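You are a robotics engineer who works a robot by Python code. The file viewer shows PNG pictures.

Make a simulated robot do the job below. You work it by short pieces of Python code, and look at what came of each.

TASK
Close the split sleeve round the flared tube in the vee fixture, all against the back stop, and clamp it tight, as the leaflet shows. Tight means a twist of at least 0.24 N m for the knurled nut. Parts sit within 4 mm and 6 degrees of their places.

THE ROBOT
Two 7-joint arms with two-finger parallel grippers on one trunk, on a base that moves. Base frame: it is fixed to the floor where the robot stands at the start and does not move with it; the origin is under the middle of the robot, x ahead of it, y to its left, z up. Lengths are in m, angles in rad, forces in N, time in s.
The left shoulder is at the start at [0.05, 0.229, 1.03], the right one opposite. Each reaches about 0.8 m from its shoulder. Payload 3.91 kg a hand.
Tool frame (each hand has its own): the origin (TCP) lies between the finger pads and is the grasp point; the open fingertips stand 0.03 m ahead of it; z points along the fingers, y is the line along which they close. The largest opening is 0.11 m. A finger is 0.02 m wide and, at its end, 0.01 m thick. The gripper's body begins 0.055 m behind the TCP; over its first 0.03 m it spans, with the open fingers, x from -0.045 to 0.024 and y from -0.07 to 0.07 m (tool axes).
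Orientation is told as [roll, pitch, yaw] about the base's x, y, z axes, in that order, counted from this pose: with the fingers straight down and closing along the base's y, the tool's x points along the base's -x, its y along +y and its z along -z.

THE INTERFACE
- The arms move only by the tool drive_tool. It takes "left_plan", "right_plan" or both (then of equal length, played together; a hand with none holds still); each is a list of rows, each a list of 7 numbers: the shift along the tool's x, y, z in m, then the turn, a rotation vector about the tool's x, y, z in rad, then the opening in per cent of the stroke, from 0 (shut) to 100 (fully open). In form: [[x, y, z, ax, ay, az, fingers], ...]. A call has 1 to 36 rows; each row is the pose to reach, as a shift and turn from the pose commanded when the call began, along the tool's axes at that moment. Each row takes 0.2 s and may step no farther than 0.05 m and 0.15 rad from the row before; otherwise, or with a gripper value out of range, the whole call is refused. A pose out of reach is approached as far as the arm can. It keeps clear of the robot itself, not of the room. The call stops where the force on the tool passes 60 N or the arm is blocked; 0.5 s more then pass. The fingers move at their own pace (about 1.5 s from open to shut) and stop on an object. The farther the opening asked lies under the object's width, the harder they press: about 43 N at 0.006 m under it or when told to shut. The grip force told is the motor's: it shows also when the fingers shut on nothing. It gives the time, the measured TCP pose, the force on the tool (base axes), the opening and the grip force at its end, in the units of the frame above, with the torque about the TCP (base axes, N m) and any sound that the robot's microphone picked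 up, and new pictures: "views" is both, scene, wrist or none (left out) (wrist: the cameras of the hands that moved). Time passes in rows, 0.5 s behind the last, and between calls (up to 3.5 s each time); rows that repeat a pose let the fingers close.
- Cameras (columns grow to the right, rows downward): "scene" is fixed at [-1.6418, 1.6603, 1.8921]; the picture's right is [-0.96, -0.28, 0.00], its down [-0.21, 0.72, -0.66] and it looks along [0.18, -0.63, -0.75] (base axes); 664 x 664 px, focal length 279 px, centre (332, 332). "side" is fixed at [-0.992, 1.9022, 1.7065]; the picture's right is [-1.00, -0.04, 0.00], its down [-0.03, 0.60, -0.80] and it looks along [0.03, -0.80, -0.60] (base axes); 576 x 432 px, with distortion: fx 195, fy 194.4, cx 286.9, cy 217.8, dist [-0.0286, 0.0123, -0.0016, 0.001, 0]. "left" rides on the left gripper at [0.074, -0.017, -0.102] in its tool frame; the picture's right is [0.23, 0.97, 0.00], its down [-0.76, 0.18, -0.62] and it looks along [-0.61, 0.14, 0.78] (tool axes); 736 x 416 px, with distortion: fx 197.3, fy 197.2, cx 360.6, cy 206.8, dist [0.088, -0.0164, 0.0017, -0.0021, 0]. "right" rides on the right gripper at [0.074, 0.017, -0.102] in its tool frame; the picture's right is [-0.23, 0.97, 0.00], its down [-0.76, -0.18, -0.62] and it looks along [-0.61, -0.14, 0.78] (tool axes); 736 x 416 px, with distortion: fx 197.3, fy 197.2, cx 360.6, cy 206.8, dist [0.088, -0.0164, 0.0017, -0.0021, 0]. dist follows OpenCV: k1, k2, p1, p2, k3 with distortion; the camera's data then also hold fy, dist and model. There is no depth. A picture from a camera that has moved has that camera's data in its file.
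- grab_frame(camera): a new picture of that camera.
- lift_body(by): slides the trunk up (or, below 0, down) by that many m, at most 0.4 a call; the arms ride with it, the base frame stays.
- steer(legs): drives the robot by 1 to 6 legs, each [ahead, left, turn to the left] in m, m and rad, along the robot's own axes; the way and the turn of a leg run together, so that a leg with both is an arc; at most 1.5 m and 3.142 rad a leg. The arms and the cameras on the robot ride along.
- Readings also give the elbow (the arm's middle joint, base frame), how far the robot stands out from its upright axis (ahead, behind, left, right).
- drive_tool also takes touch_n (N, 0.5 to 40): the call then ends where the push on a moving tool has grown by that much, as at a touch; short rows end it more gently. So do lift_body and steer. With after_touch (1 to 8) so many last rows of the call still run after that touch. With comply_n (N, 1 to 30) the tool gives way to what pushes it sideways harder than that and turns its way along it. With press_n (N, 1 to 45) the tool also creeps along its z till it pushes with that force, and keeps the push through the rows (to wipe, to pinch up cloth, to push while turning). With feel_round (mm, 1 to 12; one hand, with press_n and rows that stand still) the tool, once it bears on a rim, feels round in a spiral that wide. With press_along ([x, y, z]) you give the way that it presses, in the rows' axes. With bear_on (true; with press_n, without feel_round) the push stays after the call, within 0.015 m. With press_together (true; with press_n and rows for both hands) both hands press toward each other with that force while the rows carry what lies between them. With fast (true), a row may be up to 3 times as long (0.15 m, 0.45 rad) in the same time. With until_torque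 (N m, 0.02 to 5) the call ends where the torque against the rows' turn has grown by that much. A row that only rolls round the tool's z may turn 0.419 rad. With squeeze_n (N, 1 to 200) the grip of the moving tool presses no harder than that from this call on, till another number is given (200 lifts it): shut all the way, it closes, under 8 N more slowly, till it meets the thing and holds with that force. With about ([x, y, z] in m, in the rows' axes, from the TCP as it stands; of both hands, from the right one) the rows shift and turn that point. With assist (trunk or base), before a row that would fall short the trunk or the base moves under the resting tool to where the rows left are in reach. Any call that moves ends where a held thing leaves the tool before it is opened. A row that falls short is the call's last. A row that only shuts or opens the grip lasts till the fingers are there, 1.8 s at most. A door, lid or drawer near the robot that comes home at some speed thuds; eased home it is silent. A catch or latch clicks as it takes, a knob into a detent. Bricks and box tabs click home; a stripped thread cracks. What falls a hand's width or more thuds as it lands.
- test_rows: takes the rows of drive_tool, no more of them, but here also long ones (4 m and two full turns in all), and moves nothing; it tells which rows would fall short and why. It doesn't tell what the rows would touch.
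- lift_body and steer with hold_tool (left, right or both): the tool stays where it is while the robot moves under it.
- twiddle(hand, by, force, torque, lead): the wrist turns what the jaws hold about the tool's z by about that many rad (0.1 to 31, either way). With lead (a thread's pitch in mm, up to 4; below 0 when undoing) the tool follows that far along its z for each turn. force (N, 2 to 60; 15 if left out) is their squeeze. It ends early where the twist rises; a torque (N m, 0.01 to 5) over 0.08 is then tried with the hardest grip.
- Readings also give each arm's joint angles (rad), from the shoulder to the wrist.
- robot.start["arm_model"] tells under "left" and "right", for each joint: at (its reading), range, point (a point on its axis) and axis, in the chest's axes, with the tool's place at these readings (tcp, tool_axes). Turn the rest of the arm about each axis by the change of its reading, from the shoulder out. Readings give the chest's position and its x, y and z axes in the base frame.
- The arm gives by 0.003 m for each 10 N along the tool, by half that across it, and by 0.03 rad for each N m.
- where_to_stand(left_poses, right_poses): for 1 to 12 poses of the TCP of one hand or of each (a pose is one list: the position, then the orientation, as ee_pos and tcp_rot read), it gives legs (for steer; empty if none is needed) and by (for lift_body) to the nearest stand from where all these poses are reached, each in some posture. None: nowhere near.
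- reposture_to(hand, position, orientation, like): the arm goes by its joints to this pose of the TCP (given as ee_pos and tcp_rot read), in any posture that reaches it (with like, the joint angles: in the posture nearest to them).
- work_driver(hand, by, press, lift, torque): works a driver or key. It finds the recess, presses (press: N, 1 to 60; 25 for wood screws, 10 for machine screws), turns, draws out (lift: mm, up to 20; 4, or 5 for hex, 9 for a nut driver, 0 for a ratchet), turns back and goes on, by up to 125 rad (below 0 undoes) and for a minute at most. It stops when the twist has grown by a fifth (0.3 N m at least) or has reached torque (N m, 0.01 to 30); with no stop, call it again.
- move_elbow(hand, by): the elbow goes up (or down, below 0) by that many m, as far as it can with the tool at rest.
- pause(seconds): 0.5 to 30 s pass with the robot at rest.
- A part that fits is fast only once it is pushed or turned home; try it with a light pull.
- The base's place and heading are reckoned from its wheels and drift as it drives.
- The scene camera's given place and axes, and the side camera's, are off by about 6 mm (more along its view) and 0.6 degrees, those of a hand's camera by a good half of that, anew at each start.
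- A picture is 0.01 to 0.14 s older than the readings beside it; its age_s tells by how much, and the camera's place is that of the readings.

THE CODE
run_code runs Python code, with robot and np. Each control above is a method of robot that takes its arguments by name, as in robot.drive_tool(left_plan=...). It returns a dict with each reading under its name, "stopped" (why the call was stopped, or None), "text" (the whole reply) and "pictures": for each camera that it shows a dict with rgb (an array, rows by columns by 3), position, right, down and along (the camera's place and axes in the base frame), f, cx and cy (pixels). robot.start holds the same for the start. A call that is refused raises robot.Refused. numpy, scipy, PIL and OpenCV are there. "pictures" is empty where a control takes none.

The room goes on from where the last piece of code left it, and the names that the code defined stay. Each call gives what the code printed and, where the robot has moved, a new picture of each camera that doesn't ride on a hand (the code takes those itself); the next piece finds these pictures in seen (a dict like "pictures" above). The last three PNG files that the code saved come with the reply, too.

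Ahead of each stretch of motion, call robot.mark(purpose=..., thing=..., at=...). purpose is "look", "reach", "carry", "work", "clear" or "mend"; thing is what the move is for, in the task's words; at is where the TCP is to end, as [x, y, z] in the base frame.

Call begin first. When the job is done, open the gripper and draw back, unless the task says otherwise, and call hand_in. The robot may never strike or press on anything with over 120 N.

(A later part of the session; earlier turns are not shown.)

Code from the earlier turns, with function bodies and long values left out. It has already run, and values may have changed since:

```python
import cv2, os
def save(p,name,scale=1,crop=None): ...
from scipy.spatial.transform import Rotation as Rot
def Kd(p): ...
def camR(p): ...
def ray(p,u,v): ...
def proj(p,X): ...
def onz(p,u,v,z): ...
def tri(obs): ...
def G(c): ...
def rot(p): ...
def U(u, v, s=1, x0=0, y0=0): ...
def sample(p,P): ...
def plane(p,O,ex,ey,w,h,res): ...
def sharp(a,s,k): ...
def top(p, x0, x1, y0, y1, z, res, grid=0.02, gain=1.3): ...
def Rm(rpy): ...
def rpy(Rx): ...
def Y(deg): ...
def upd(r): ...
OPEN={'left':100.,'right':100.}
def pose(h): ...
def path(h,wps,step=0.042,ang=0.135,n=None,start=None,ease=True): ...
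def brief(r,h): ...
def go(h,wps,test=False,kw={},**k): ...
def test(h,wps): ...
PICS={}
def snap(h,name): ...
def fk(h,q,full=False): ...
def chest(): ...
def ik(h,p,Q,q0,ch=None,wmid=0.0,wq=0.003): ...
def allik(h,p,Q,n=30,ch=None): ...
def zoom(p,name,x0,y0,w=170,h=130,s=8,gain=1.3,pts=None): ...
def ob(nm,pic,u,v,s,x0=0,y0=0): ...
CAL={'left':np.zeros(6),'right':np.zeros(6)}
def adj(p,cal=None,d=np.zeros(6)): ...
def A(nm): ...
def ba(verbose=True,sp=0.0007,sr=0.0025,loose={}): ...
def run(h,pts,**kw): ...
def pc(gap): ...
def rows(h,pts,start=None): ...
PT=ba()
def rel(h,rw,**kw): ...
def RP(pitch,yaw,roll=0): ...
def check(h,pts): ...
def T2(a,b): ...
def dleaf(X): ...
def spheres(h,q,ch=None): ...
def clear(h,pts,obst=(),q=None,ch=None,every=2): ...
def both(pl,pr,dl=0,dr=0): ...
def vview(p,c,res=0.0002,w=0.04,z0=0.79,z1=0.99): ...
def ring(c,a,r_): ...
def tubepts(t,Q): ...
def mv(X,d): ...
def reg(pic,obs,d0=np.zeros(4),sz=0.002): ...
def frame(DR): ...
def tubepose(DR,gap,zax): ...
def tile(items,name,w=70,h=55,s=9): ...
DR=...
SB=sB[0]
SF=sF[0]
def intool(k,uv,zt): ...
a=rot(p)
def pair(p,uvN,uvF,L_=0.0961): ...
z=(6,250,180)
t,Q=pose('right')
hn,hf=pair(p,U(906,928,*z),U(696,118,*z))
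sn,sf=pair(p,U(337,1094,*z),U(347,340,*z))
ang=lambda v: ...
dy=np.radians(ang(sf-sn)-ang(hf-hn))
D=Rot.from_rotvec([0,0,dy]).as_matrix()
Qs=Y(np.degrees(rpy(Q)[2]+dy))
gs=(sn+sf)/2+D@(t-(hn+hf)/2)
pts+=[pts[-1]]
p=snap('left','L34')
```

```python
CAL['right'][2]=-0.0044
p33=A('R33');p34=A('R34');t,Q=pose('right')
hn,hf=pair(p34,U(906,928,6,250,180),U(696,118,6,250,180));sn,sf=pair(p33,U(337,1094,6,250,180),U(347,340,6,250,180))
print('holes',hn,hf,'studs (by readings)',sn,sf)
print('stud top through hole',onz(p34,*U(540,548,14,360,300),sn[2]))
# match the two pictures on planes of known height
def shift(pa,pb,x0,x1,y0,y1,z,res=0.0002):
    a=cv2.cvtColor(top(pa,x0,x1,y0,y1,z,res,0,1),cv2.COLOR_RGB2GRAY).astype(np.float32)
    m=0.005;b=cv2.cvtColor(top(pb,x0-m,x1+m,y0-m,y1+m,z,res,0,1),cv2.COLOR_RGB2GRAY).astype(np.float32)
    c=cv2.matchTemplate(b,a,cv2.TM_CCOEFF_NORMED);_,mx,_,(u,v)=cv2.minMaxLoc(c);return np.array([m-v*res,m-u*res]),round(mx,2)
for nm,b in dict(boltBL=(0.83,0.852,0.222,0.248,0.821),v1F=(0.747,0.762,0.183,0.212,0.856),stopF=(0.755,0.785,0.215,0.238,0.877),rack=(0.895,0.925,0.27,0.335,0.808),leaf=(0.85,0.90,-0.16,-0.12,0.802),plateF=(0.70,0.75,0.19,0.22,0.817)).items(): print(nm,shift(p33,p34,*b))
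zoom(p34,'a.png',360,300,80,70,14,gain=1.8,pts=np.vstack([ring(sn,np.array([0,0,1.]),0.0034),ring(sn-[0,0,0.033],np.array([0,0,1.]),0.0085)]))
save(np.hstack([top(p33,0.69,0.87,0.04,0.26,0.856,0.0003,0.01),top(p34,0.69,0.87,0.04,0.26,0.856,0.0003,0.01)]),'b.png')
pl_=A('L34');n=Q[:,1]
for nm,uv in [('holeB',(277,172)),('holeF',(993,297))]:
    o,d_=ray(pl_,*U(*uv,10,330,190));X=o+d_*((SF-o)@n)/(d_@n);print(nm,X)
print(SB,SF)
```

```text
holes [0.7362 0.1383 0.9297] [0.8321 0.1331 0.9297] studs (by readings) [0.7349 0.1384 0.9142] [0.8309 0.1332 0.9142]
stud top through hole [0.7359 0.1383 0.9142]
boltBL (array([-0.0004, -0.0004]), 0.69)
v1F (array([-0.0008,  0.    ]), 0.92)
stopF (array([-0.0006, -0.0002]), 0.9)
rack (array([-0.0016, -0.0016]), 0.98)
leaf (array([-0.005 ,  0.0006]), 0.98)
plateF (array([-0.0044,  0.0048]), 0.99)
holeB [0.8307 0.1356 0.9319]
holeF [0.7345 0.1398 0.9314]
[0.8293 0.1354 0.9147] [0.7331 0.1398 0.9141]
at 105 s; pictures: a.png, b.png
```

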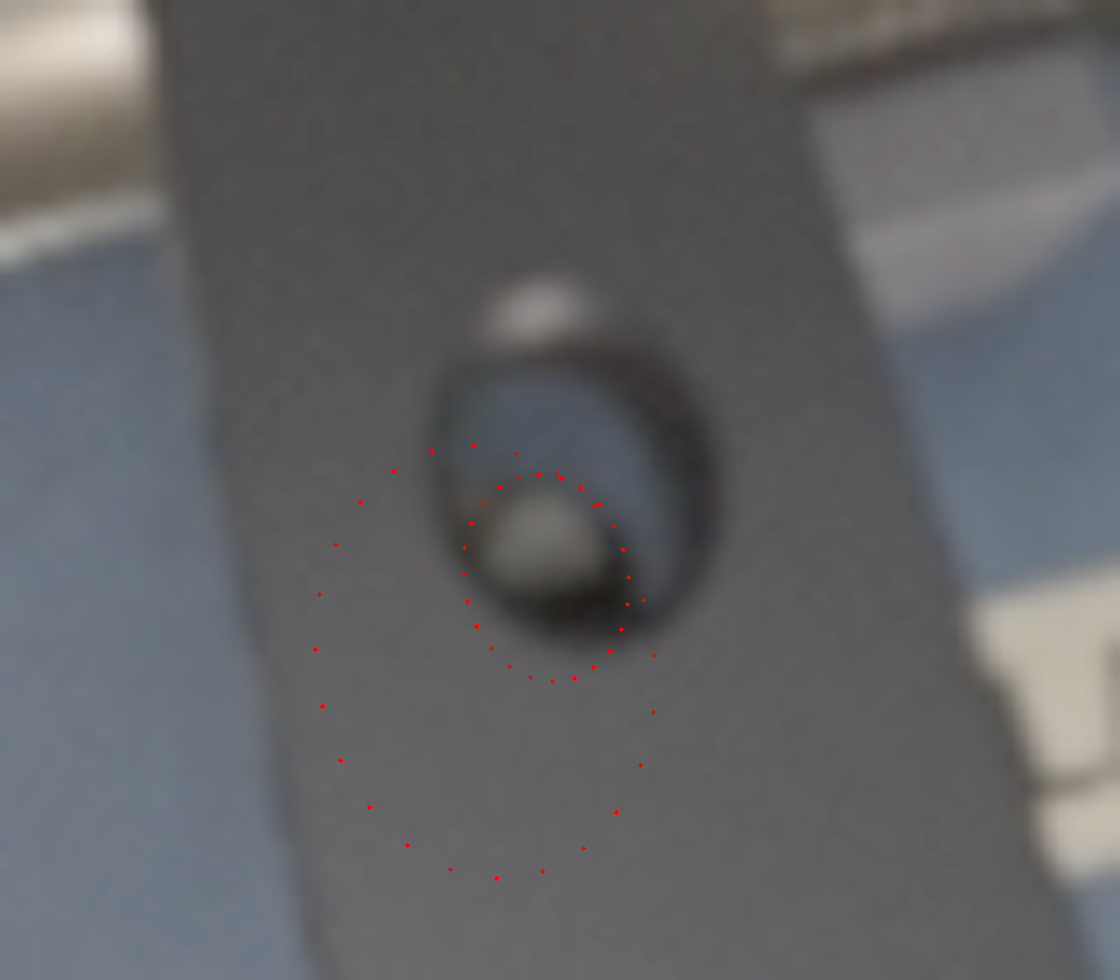

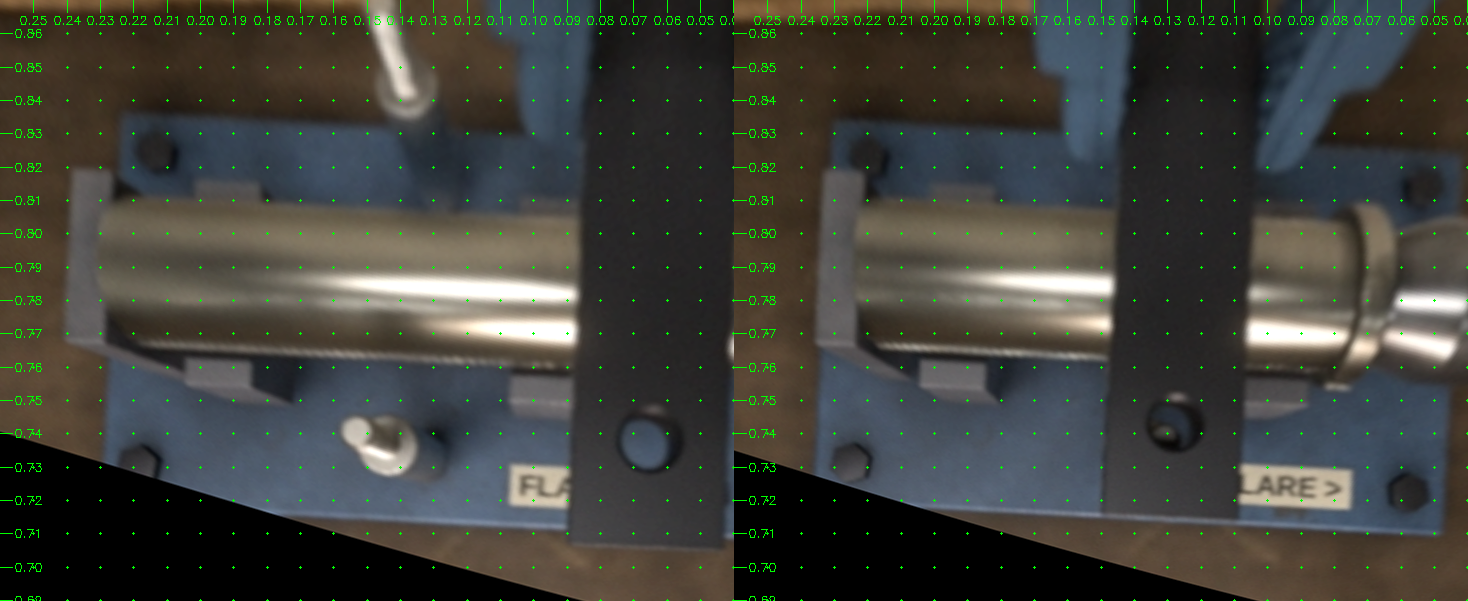

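```python
rw=[[0.0016,0,0.001,0,0,0,OPEN['right']],[0.0016,0,0.002,0,0,0,OPEN['right']]]
zz=[0.004,0.006,0.008,0.011,0.015,0.019,0.023,0.027,0.031,0.034,0.036,0.038,0.040,0.042]
rw+=[[0.0016,0,z_,0,0,0,OPEN['right']] for z_ in zz]
print(robot.test_rows(right_plan=rw)['text'])
rel('right',rw,touch_n=5)
p=snap('right','R35');zoom(A('R35'),'a.png',290,170,200,230,5,gain=1.7)
p=snap('left','L35');zoom(A('L35'),'b.png',330,190,130,100,10,gain=1.6)
```

```text
every row is in reach
t 108.8 stopped: stopped in row 15 (right hand): the force on the tool changed by as much as was asked; the commanded pose now lies on the row's line, as far along as the tool got
  right ee_pos [0.798, 0.1375, 0.9146]
  right tcp_rot [-0.002, 0.005, -0.044]
  right contact_force [0.3, -1.0, -2.2]
  right torque [0.0, 0.0, -0.02]
  right finger_gap 0.0255
  right grip_force 43.2
  right joint angles [1.792, -0.4, -1.923, 1.201, -1.203, 1.251, -1.588]
  right elbow [0.7633, -0.1468, 1.1903]
  chest [0.439, -0.0601, 1.1374]
   ["right joints allow a turn about the tool's z of: [4.538, -1.396]", 'stops so far: 1', "stopped in row 15 (right hand): the force on the tool changed by as much as was asked; the commanded pose now lies on the row's line, as far along as the tool got"]
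at 109 s; pictures: scene, side, a.png, b.png
```

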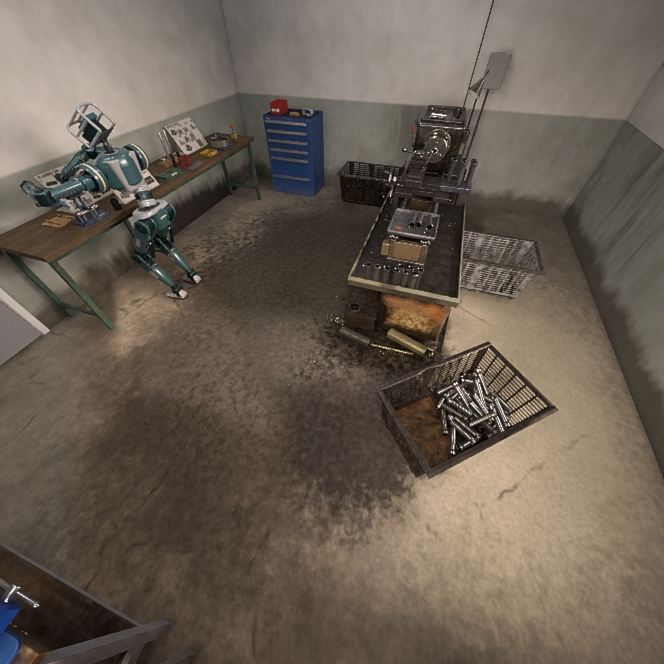

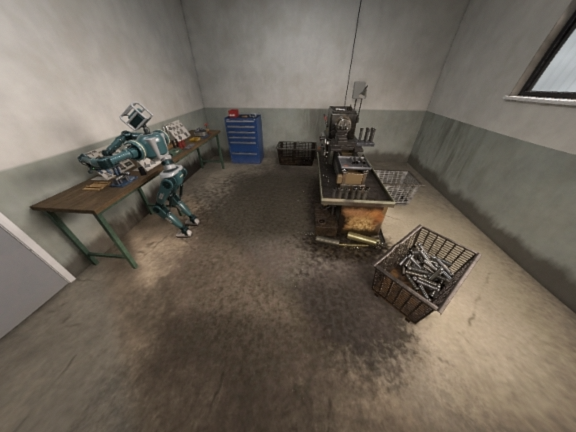

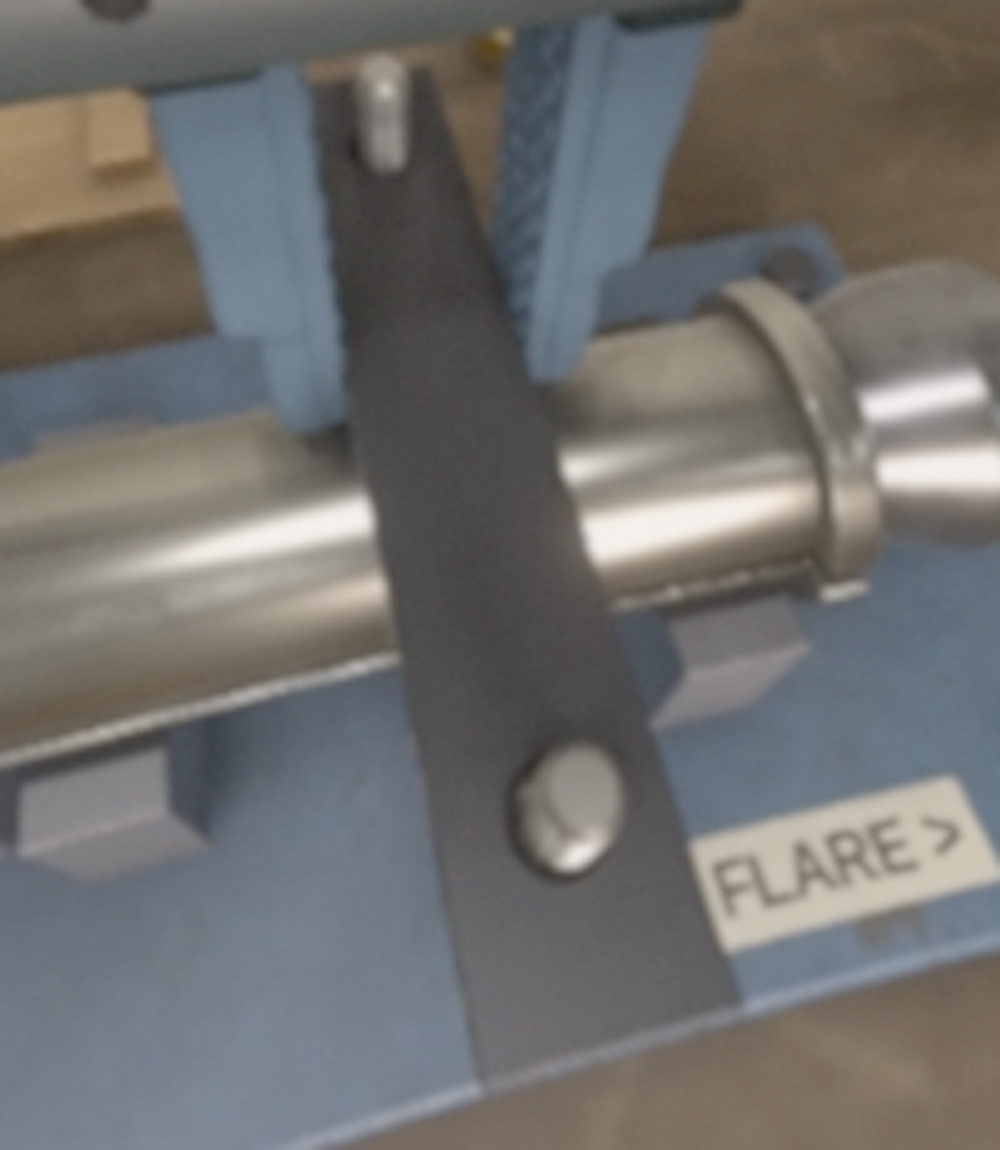

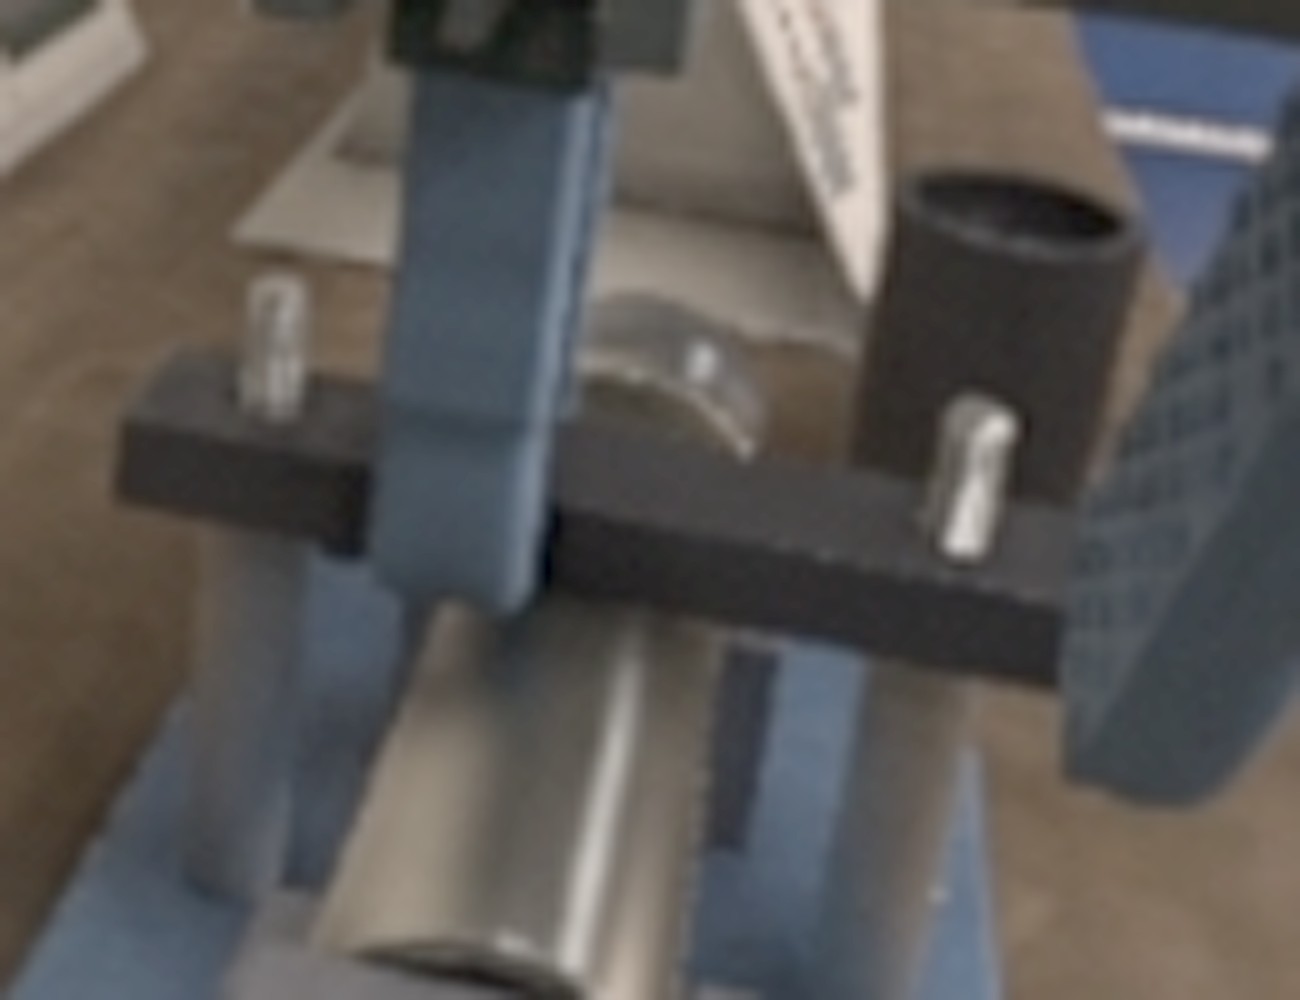

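```python
N1=mv(PT['nut'],DR);print(N1)
p=A('R22');print('nut2 from here',onz(p,*U(933,430,2),0.8145));N2=np.array([0.8645,-0.739,0.814])
t,Q=pose('right')
o0=OPEN['right'];OPEN['right']=pc(0.04)
pr=[(t,Q,pc(0.04))]+path('right',[(t+[0,-0.003,0.035],Q,0.042),([0.775,-0.03,1.06],Y(-15),0.05),([0.73,-0.35,1.11],Y(-50)),([0.785,-0.66,1.02],Y(-82)),([0.858,-0.735,0.89],Y(-90),0.052)],step=0.046)
OPEN['right']=o0
q=clear('right',pr);clear('right',[(N2*[1,1,0]+[0,0,0.833],Y(-90),0)],q=q);check('right',pr+[(N2*[1,1,0]+[0,0,0.833],Y(-90),40)])
pl=path('left',[([0.87,0.17,0.99],RP(-12,-55),0.06),(N1*[1,1,0]+[0,0,0.89],Y(-15),0.052)],step=0.036)
clear('left',pl,[('studB',(SB[0],SB[1],0.915,0.004))])
B=both(pl,pr,dl=len(pr)-len(pl)-4);print(len(pr),len(pl),robot.test_rows(**B)['text'])
# thread pitch
p=A('L27');c=mv(PT['studB'],DR);dd=c[:2]-p['position'][:2];dd/=np.linalg.norm(dd)
a=plane(p,np.array([c[0]-dd[0]*0.003-dd[1]*0.012,c[1]-dd[1]*0.003+dd[0]*0.012,0.92]),[dd[1],-dd[0],0],[0,0,-1],0.024,0.045,0.00005)
save(sharp(a,10,1.5),'a.png')
g_=a[:,200:280].astype(float).mean((1,2))[160:680];g_-=cv2.GaussianBlur(g_[:,None],(0,0),40)[:,0];F=np.abs(np.fft.rfft(g_*np.hanning(len(g_)),8192));fr=np.fft.rfftfreq(8192,0.05)
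for i in np.argsort(-F*((F>np.roll(F,1))&(F>np.roll(F,-1))))[:4]: print('period mm',1/fr[i],F[i])
```

```text
[0.9425 0.0661 0.8155]
nut2 from here [ 0.8619 -0.7423  0.8145]
right end q [ 1.35  1.26 -1.47  0.77 -1.54  1.45 -2.06] err 0.0 elbow [ 0.605 -0.577  1.115] {'leaf': (0.022, 'f', 18)}
right end q [ 1.22  1.15 -1.46  0.58 -1.47  1.34 -2.15] err 0.0 elbow [ 0.631 -0.562  1.09 ] {'leaf': (0.07, 'fore', 0)}
26 rows: right hand would fall short: row 16, 17, 18, 19, 20 (row 16: joint 6 at its end (1 is at the shoulder); short by 0.023 m and 0.035 rad; another posture of the arm reaches the last pose; with assist the robot looks for a place from which the rows are in reach)
left end q [ 1.73  0.46 -1.99  1.52  1.74 -1.24  0.73] err 0.0 elbow [0.77  0.293 1.175] {'leaf': (0.175, 'b', 11), 'studB': (0.046, 'f', 6)}
25 12 right hand would fall short: row 16, 17, 18, 19, 20, 21 (row 16: joint 6 at its end (1 is at the shoulder); short by 0.022 m and 0.035 rad; another posture of the arm reaches the last pose; with assist the robot looks for a place from which the rows are in reach)
period mm 1.2641975308641975 190.24786966593328
period mm 12.047058823529412 91.49384458843352
period mm 5.535135135135135 66.07266304759776
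period mm 4.222680412371134 55.04894835096708
at 109 s; pictures: scene, side, a.png
```

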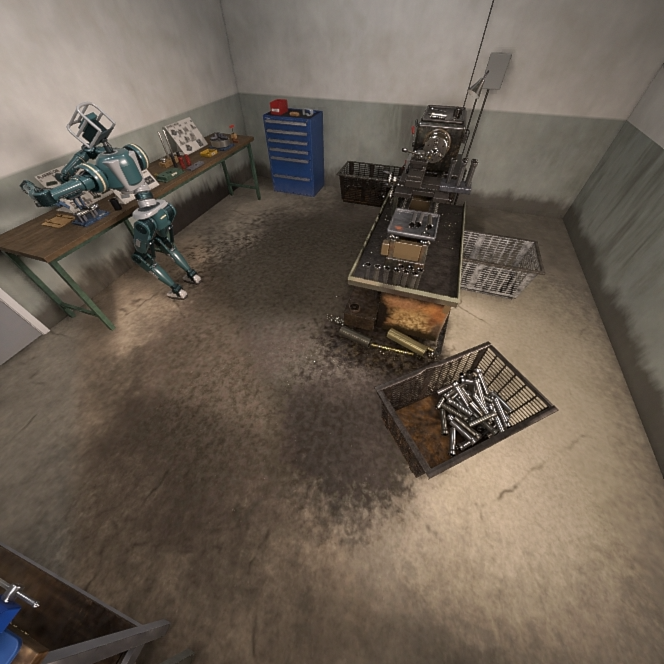

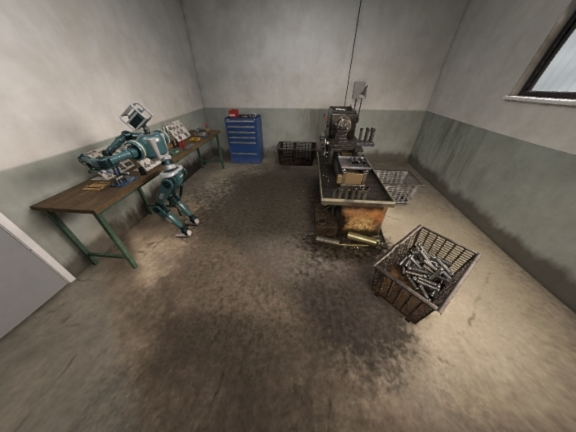

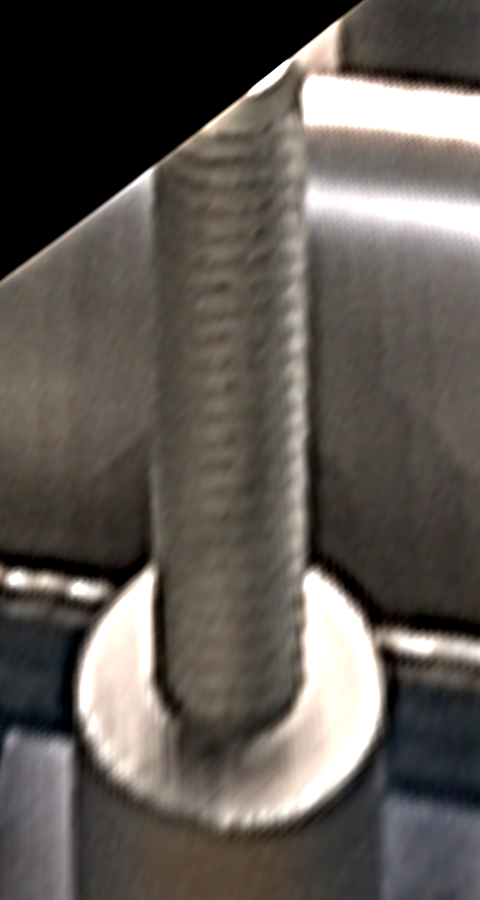

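```python
N2=np.array([0.863,-0.741,0.814])
o0=OPEN['right'];OPEN['right']=pc(0.04)
pr=[(t,Q,pc(0.04))]+path('right',[(t+[0,-0.003,0.035],Q,0.042),([0.78,-0.06,1.08],Y(-15),0.05),([0.78,-0.36,1.115],RP(-6,-45)),([0.80,-0.62,1.09],RP(-4,-78)),([0.85,-0.725,0.98],Y(-88)),([0.861,-0.74,0.89],Y(-90),0.052)],step=0.046)
OPEN['right']=o0
q=clear('right',pr,every=1);ok=check('right',pr+[(N2*[1,1,0]+[0,0,0.833],Y(-90),40)])
B=both(pl,pr,dl=len(pr)-len(pl)-8);tx=robot.test_rows(**B)['text'];print(len(pr),len(pl),tx)
if ok and tx.startswith('every'):
    robot.mark(purpose='reach',thing='knurled nuts',at=[0.863,-0.741,0.833])
    r=upd(robot.drive_tool(**B,views='none'));OPEN['left']=B['left_plan'][-1][6];OPEN['right']=B['right_plan'][-1][6];brief(r,'left');brief(r,'right')
    p=snap('left','L36');save(rot(p),'l.png',2)
    p=snap('right','R36');save(np.clip(255*(rot(p)/255.)**(1/1.4),0,255),'r.png',2)
    save(np.hstack([top(A('L36'),N1[0]-0.04,N1[0]+0.04,N1[1]-0.04,N1[1]+0.04,0.8145,0.00015,0.01),top(A('R36'),N2[0]-0.04,N2[0]+0.04,N2[1]-0.04,N2[1]+0.04,0.8145,0.00015,0.01)[:534,:534]]),'a.png')
```

```text
right end q [ 1.71  1.2  -2.14  0.7  -1.2   1.33 -2.12] err 0.0 elbow [ 0.621 -0.571  1.144] {'leaf': (0.014, 'f', 18)}
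27 rows: every row is in reach
26 12 every row is in reach
t 115.2 stopped: None
  left ee_pos [0.9418, 0.0666, 0.8899]
  left tcp_rot [-0.002, -0.003, -0.262]
  left contact_force [0.4, -0.6, 0.0]
  left torque [-0.05, -0.02, -0.02]
  left finger_gap 0.0525
  left grip_force 0.2
  left joint angles [1.712, 0.463, -1.981, 1.515, 1.726, -1.232, 0.73]
  left elbow [0.7696, 0.297, 1.1762]
  chest [0.4393, -0.0583, 1.1429]
   ["left joints allow a turn about the tool's z of: [3.665, -2.269]", "right joints allow a turn about the tool's z of: [5.061, -0.873]", 'stops so far: 1']
t 115.2 stopped: None
  right ee_pos [0.8631, -0.7404, 0.8872]
  right tcp_rot [0.009, 0.002, -1.574]
  right contact_force [-0.6, 0.5, -1.2]
  right torque [0.0, -0.01, 0.0]
  right finger_gap 0.052
  right grip_force 0.0
  right joint angles [1.635, 1.196, -2.061, 0.672, -1.206, 1.321, -2.136]
  right elbow [0.6237, -0.5702, 1.1422]
  chest [0.4393, -0.0583, 1.1429]
   ["left joints allow a turn about the tool's z of: [3.665, -2.269]", "right joints allow a turn about the tool's z of: [5.061, -0.873]", 'stops so far: 1']
at 115 s; pictures: scene, side, l.png, r.png, a.png
```

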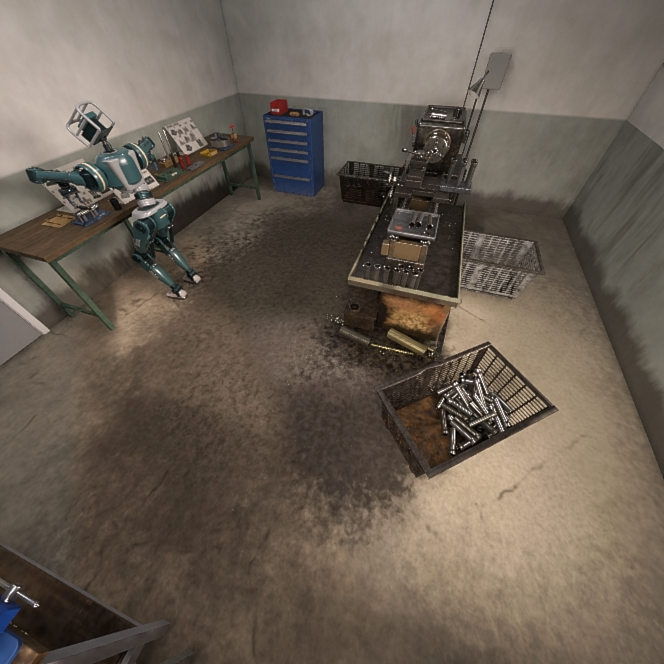

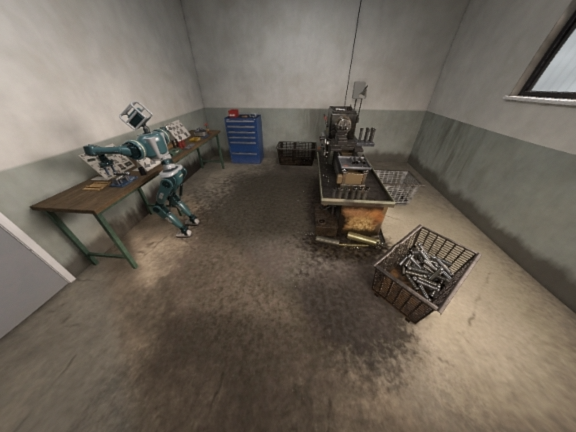

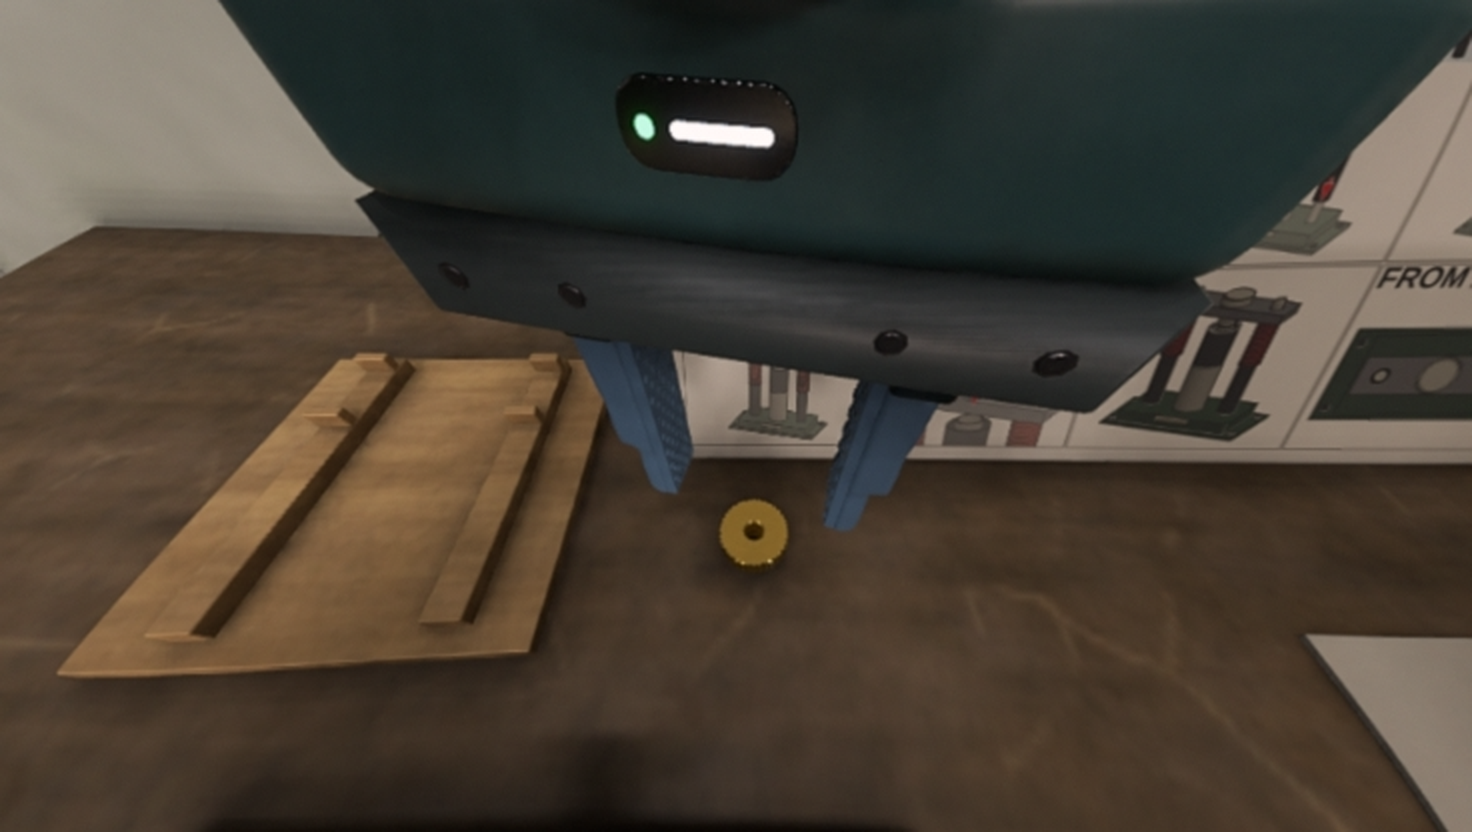

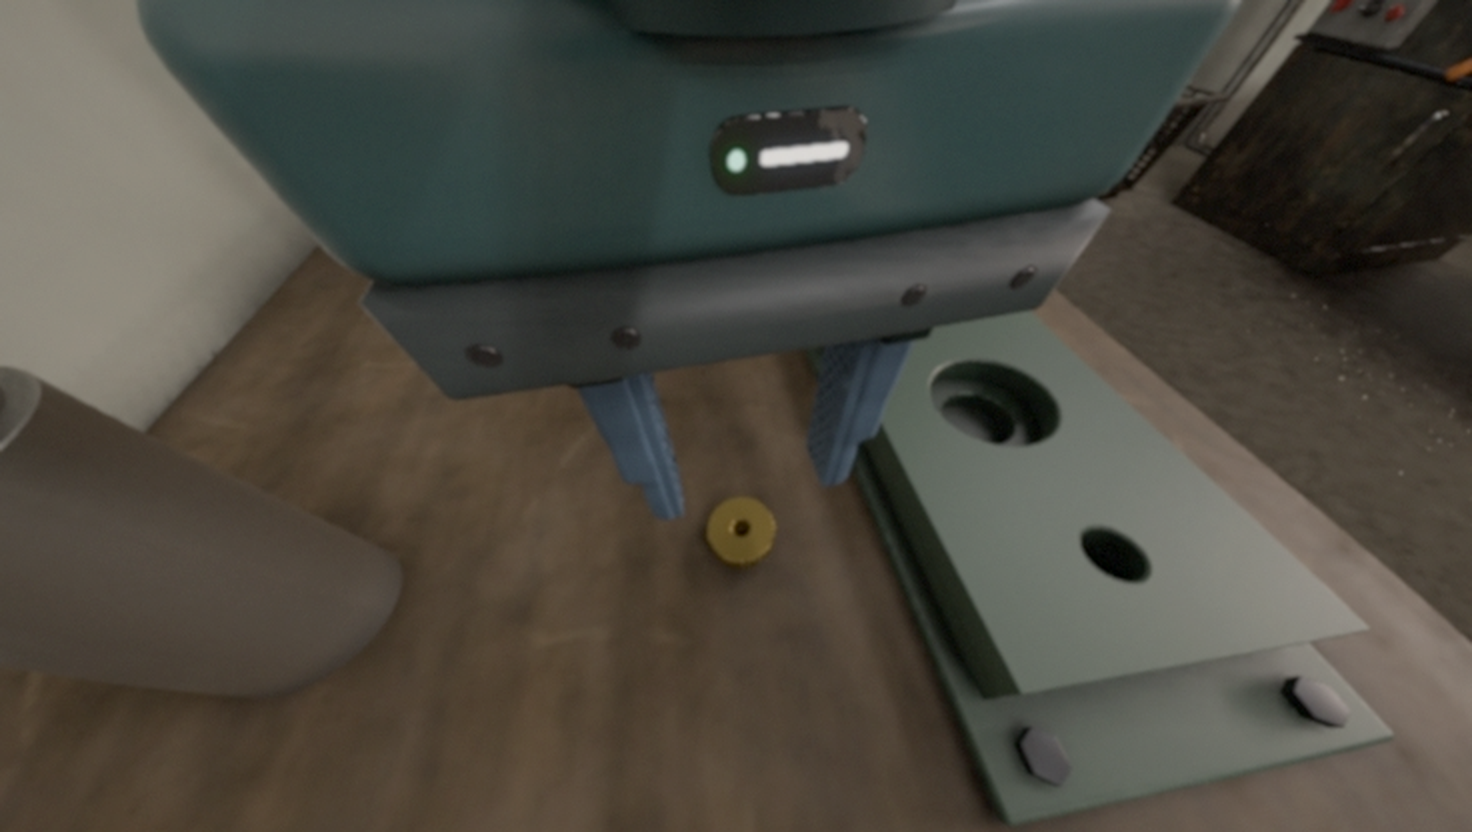

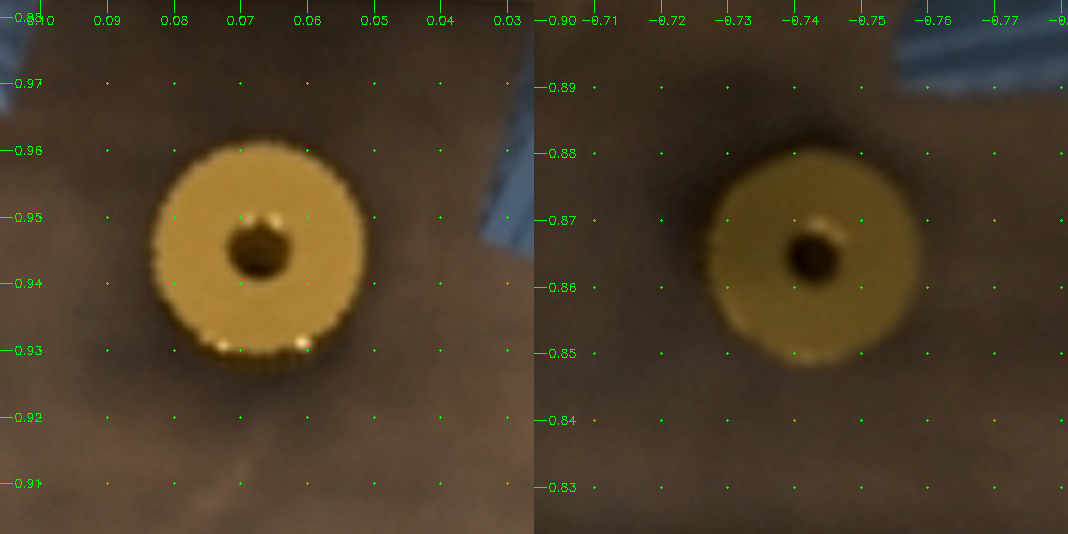

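```python
CAL['right'][0]=0.0017
gl=np.array([0.945,0.0672,0.8335]);gr=np.array([0.8645,-0.7408,0.8335])
pl=path('left',[(gl,Y(-15),0.044)],step=0.018);pr=path('right',[(gr,Y(-90),0.044)],step=0.018)
B=both(pl+pl[-1:],pr+pr[-1:]);tx=robot.test_rows(**B)['text'];print(tx)
def run2(B,**kw):
    r=upd(robot.drive_tool(**B,views='none',**kw));OPEN['left']=B['left_plan'][-1][6];OPEN['right']=B['right_plan'][-1][6];brief(r,'left');brief(r,'right');return r
run2(B)
def toolview(k,zt,w=0.035,res=0.00012,gain=1.6):
    p=A(k);t,Q=PICS[k]['tcp'];a=plane(p,t+Q@np.array([-w,w,zt]),-Q[:,1],Q[:,0],2*w,2*w,res)
    a=np.clip(255*(a/255.)**(1/gain),0,255).astype(np.uint8).copy();c=int(round(w/res))
    for r_ in (0.004,0.016): cv2.circle(a,(c,c),int(r_/res),(255,0,0),1)
    for i in range(-3,4):
        for j in range(-3,4): cv2.circle(a,(c+int(i*0.01/res),c+int(j*0.01/res)),1,(0,255,0),-1)
    return a
snap('left','L37');snap('right','R37')
save(np.hstack([toolview('L37',0.019),toolview('R37',0.019)]),'a.png')
save(np.hstack([toolview('L37',0.03),toolview('R37',0.03)]),'b.png')
```

```text
every row is in reach
t 117.1 stopped: None
  left ee_pos [0.9461, 0.0667, 0.8348]
  left tcp_rot [0.002, 0.002, -0.263]
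  left contact_force [-0.1, 0.2, 0.0]
  left torque [-0.01, 0.01, -0.02]
  left finger_gap 0.044
  left grip_force 0.1
  left joint angles [1.597, 0.426, -2.002, 1.438, 1.656, -1.161, 0.717]
  left elbow [0.7757, 0.2848, 1.1458]
  chest [0.4394, -0.0583, 1.1429]
   ["left joints allow a turn about the tool's z of: [3.665, -2.269]", "right joints allow a turn about the tool's z of: [5.236, -0.698]", 'stops so far: 1']
t 117.1 stopped: None
  right ee_pos [0.8623, -0.7411, 0.8328]
  right tcp_rot [0.0, 0.0, -1.571]
  right contact_force [-0.4, 0.3, 0.2]
  right torque [0.0, 0.01, -0.02]
  right finger_gap 0.0441
  right grip_force 0.1
  right joint angles [1.435, 1.119, -2.021, 0.546, -1.093, 1.232, -2.204]
  right elbow [0.6414, -0.557, 1.1162]
  chest [0.4394, -0.0583, 1.1429]
   ["left joints allow a turn about the tool's z of: [3.665, -2.269]", "right joints allow a turn about the tool's z of: [5.236, -0.698]", 'stops so far: 1']
at 117 s; pictures: scene, side, a.png, b.png
```

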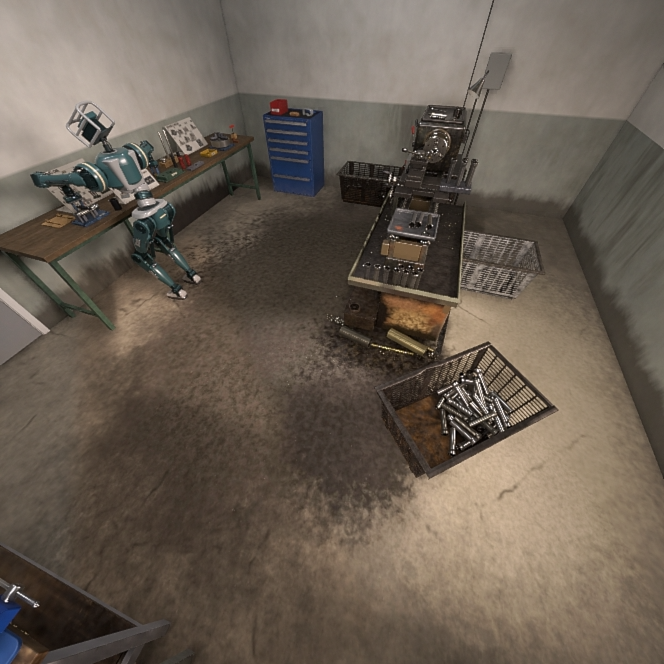

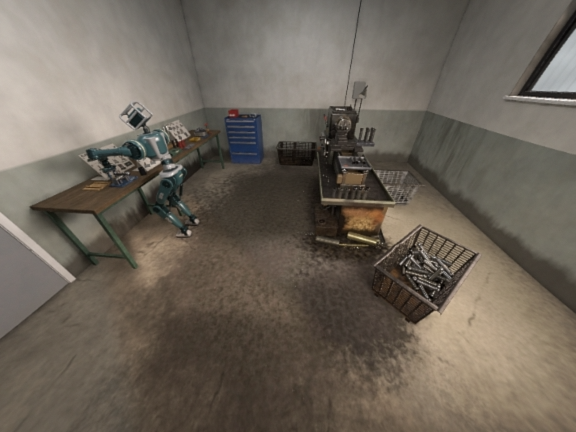

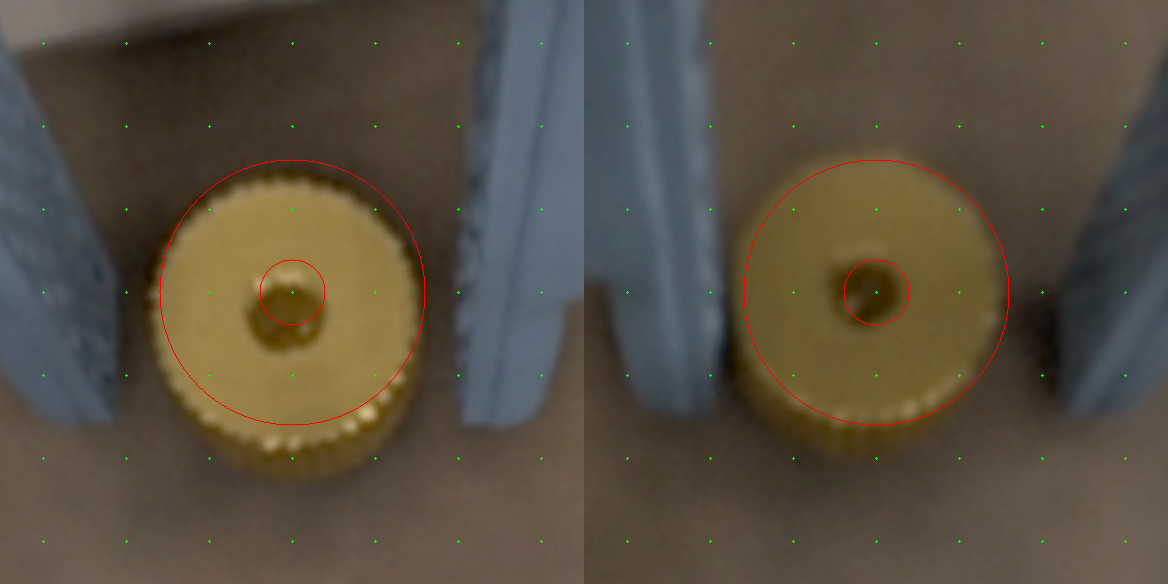

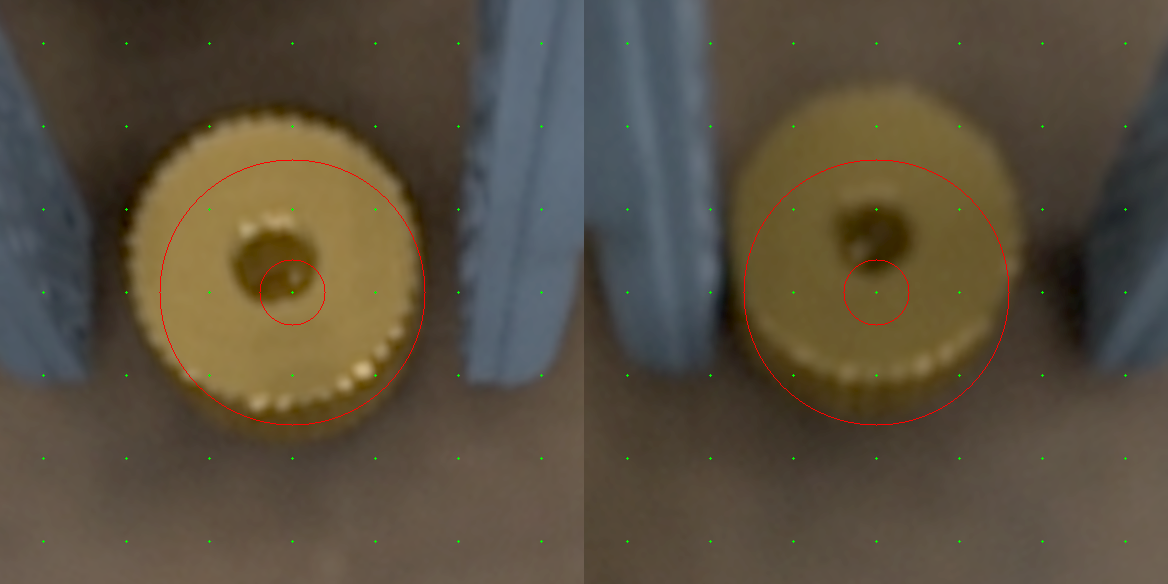

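```python
B=dict(left_plan=[[0.0005,0,0.0005,0,0,0,pc(0.04)]]+[[0.0005,0,0.0005,0,0,0,pc(0.02)]]*2,right_plan=[[-0.0005,0.002,0,0,0,0,pc(0.04)]]+[[-0.0005,0.002,0,0,0,0,pc(0.02)]]*2)
run2(B)
snap('left','L38');snap('right','R38')
save(np.vstack([np.hstack([toolview('L38',0.020),toolview('R38',0.019)]),np.hstack([toolview('L38',0.03),toolview('R38',0.03)])]),'a.png')
```

```text
t 118.0 stopped: None
  left ee_pos [0.9458, 0.0666, 0.8348]
  left tcp_rot [0.002, 0.002, -0.263]
  left contact_force [0.8, 0.2, 0.4]
  left torque [0.03, 0.01, 0.02]
  left finger_gap 0.0308
  left grip_force 43.2
  left joint angles [1.597, 0.426, -2.002, 1.44, 1.656, -1.161, 0.717]
  left elbow [0.7757, 0.2848, 1.1458]
  chest [0.4394, -0.0583, 1.143]
   ["left joints allow a turn about the tool's z of: [3.665, -2.269]", "right joints allow a turn about the tool's z of: [5.236, -0.698]", 'stops so far: 1']
t 118.0 stopped: None
  right ee_pos [0.8646, -0.7403, 0.8334]
  right tcp_rot [0.0, 0.0, -1.571]
  right contact_force [0.4, -0.2, 0.8]
  right torque [0.02, -0.01, -0.03]
  right finger_gap 0.0302
  right grip_force 43.2
  right joint angles [1.426, 1.103, -2.016, 0.518, -1.086, 1.239, -2.215]
  right elbow [0.6455, -0.5541, 1.1113]
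  chest [0.4394, -0.0583, 1.143]
   ["left joints allow a turn about the tool's z of: [3.665, -2.269]", "right joints allow a turn about the tool's z of: [5.236, -0.698]", 'stops so far: 1']
at 118 s; pictures: scene, side, a.png
```

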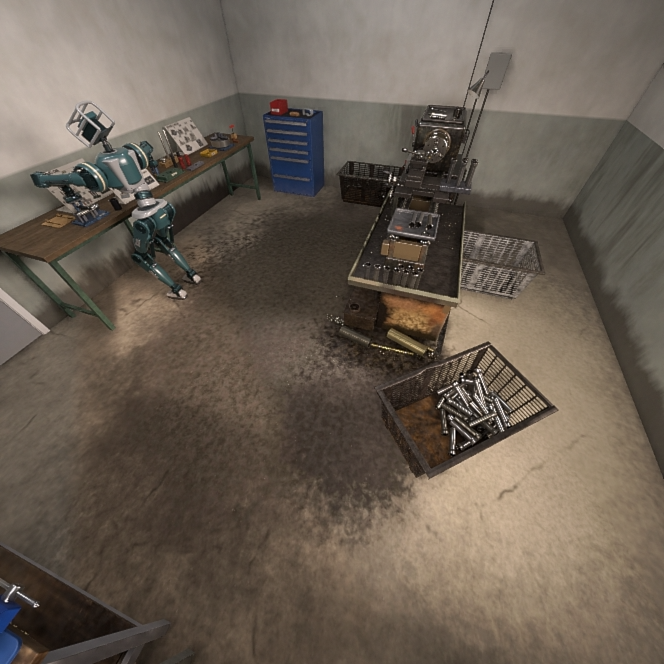

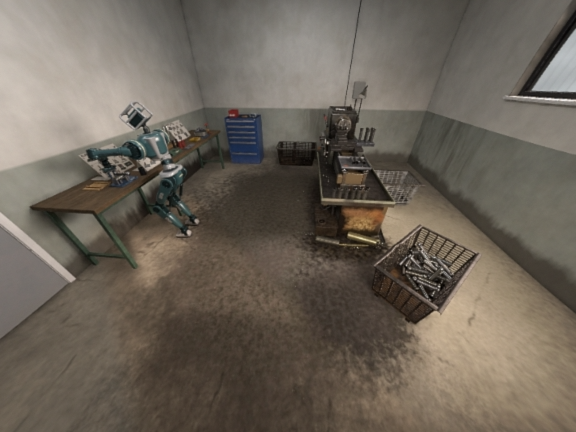

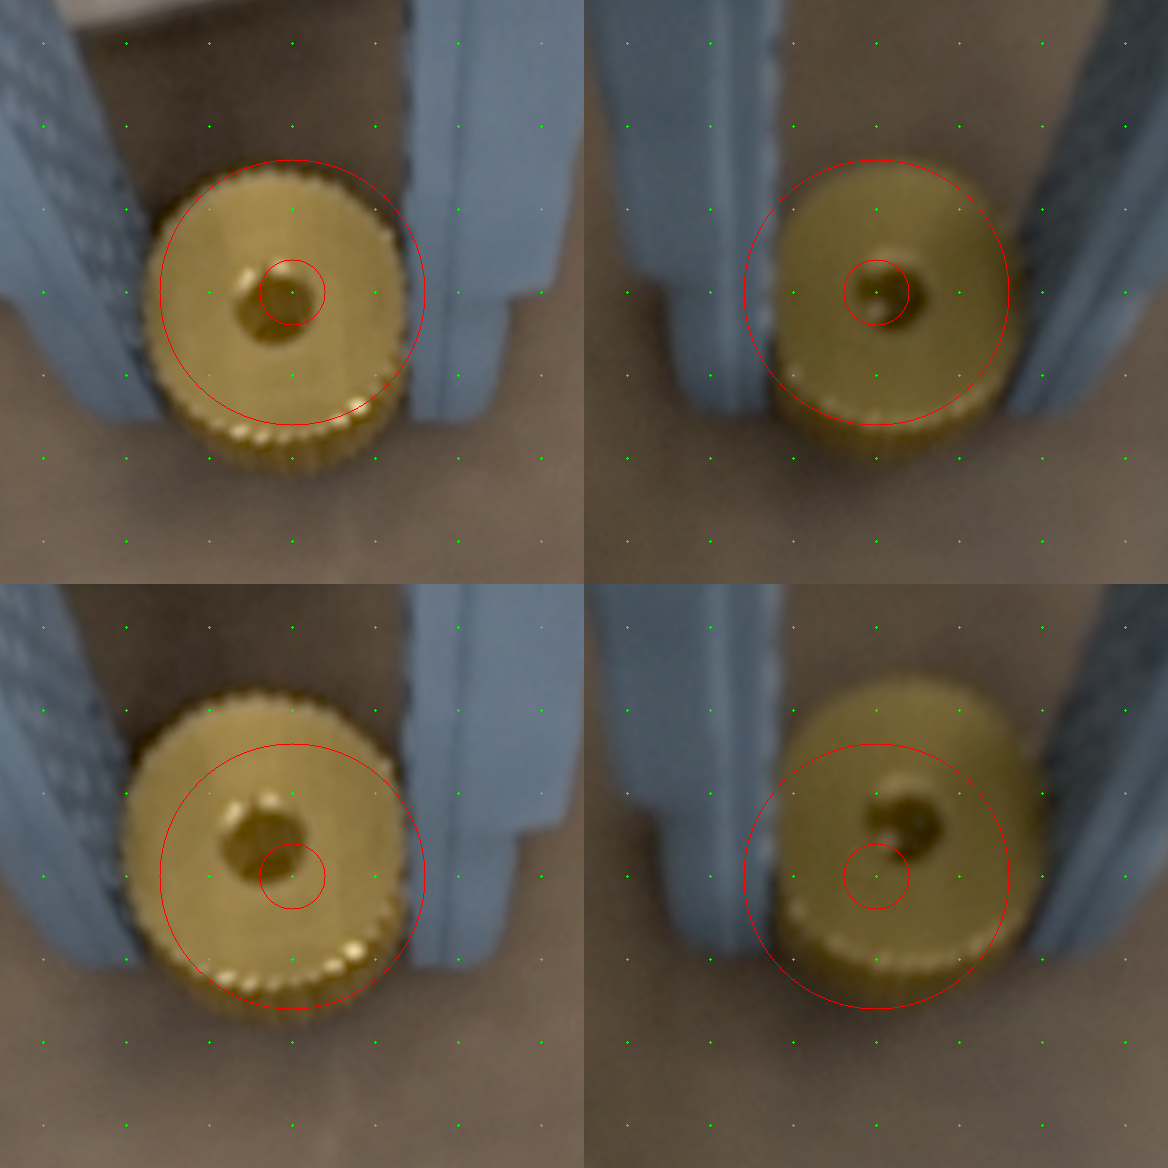

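```python
REL={}
for h in ('left','right'):
    Pp=[];Rr=[]
    for k,p in PICS.items():
        if p['hand']!=h: continue
        t,Q=p['tcp'];Pp.append(Q.T@(np.array(p['position'])-t));Rr.append(Q.T@camR(p))
    Pp=np.array(Pp);Rm_=Rot.from_matrix(np.array(Rr)).mean();REL[h]=(np.median(Pp,0),Rm_.as_matrix())
    print(h,REL[h][0],Pp.std(0),(Rm_.inv()*Rot.from_matrix(np.array(Rr))).as_rotvec().std(0));print(Pp[-4:])
def snap(h,name):
    p=G(h);Q=camR(p)@REL[h][1].T;p['tcp']=(np.array(p['position'])-Q@REL[h][0],Q);p['hand']=h;PICS[name]=p;return p
snap('left','L39');snap('right','R39');print(PICS['L39']['tcp'][0],pose('left')[0],PICS['R39']['tcp'][0],pose('right')[0])
save(np.vstack([np.hstack([toolview('L39',0.020),toolview('R39',0.019)]),np.hstack([toolview('L39',0.03),toolview('R39',0.03)])]),'a.png')
```

```text
left [ 0.0744 -0.0174 -0.102 ] [0.0007 0.0009 0.0008] [0.0015 0.0014 0.0013]
[[ 0.0744 -0.0172 -0.1029]
 [ 0.0727 -0.0168 -0.1019]
 [ 0.0747 -0.0165 -0.1011]
 [ 0.0747 -0.0165 -0.1011]]
right [ 0.0746  0.0166 -0.1014] [0.001  0.0007 0.0014] [0.0013 0.0007 0.001 ]
[[ 0.0733  0.0168 -0.0999]
 [ 0.0721  0.0156 -0.0997]
 [ 0.0737  0.0162 -0.1024]
 [ 0.0731  0.0166 -0.1015]]
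[0.9457 0.0678 0.8339] [0.9458 0.0666 0.8348] [ 0.8647 -0.7416  0.8333] [ 0.8646 -0.7403  0.8334]
at 118 s; pictures: a.png
```

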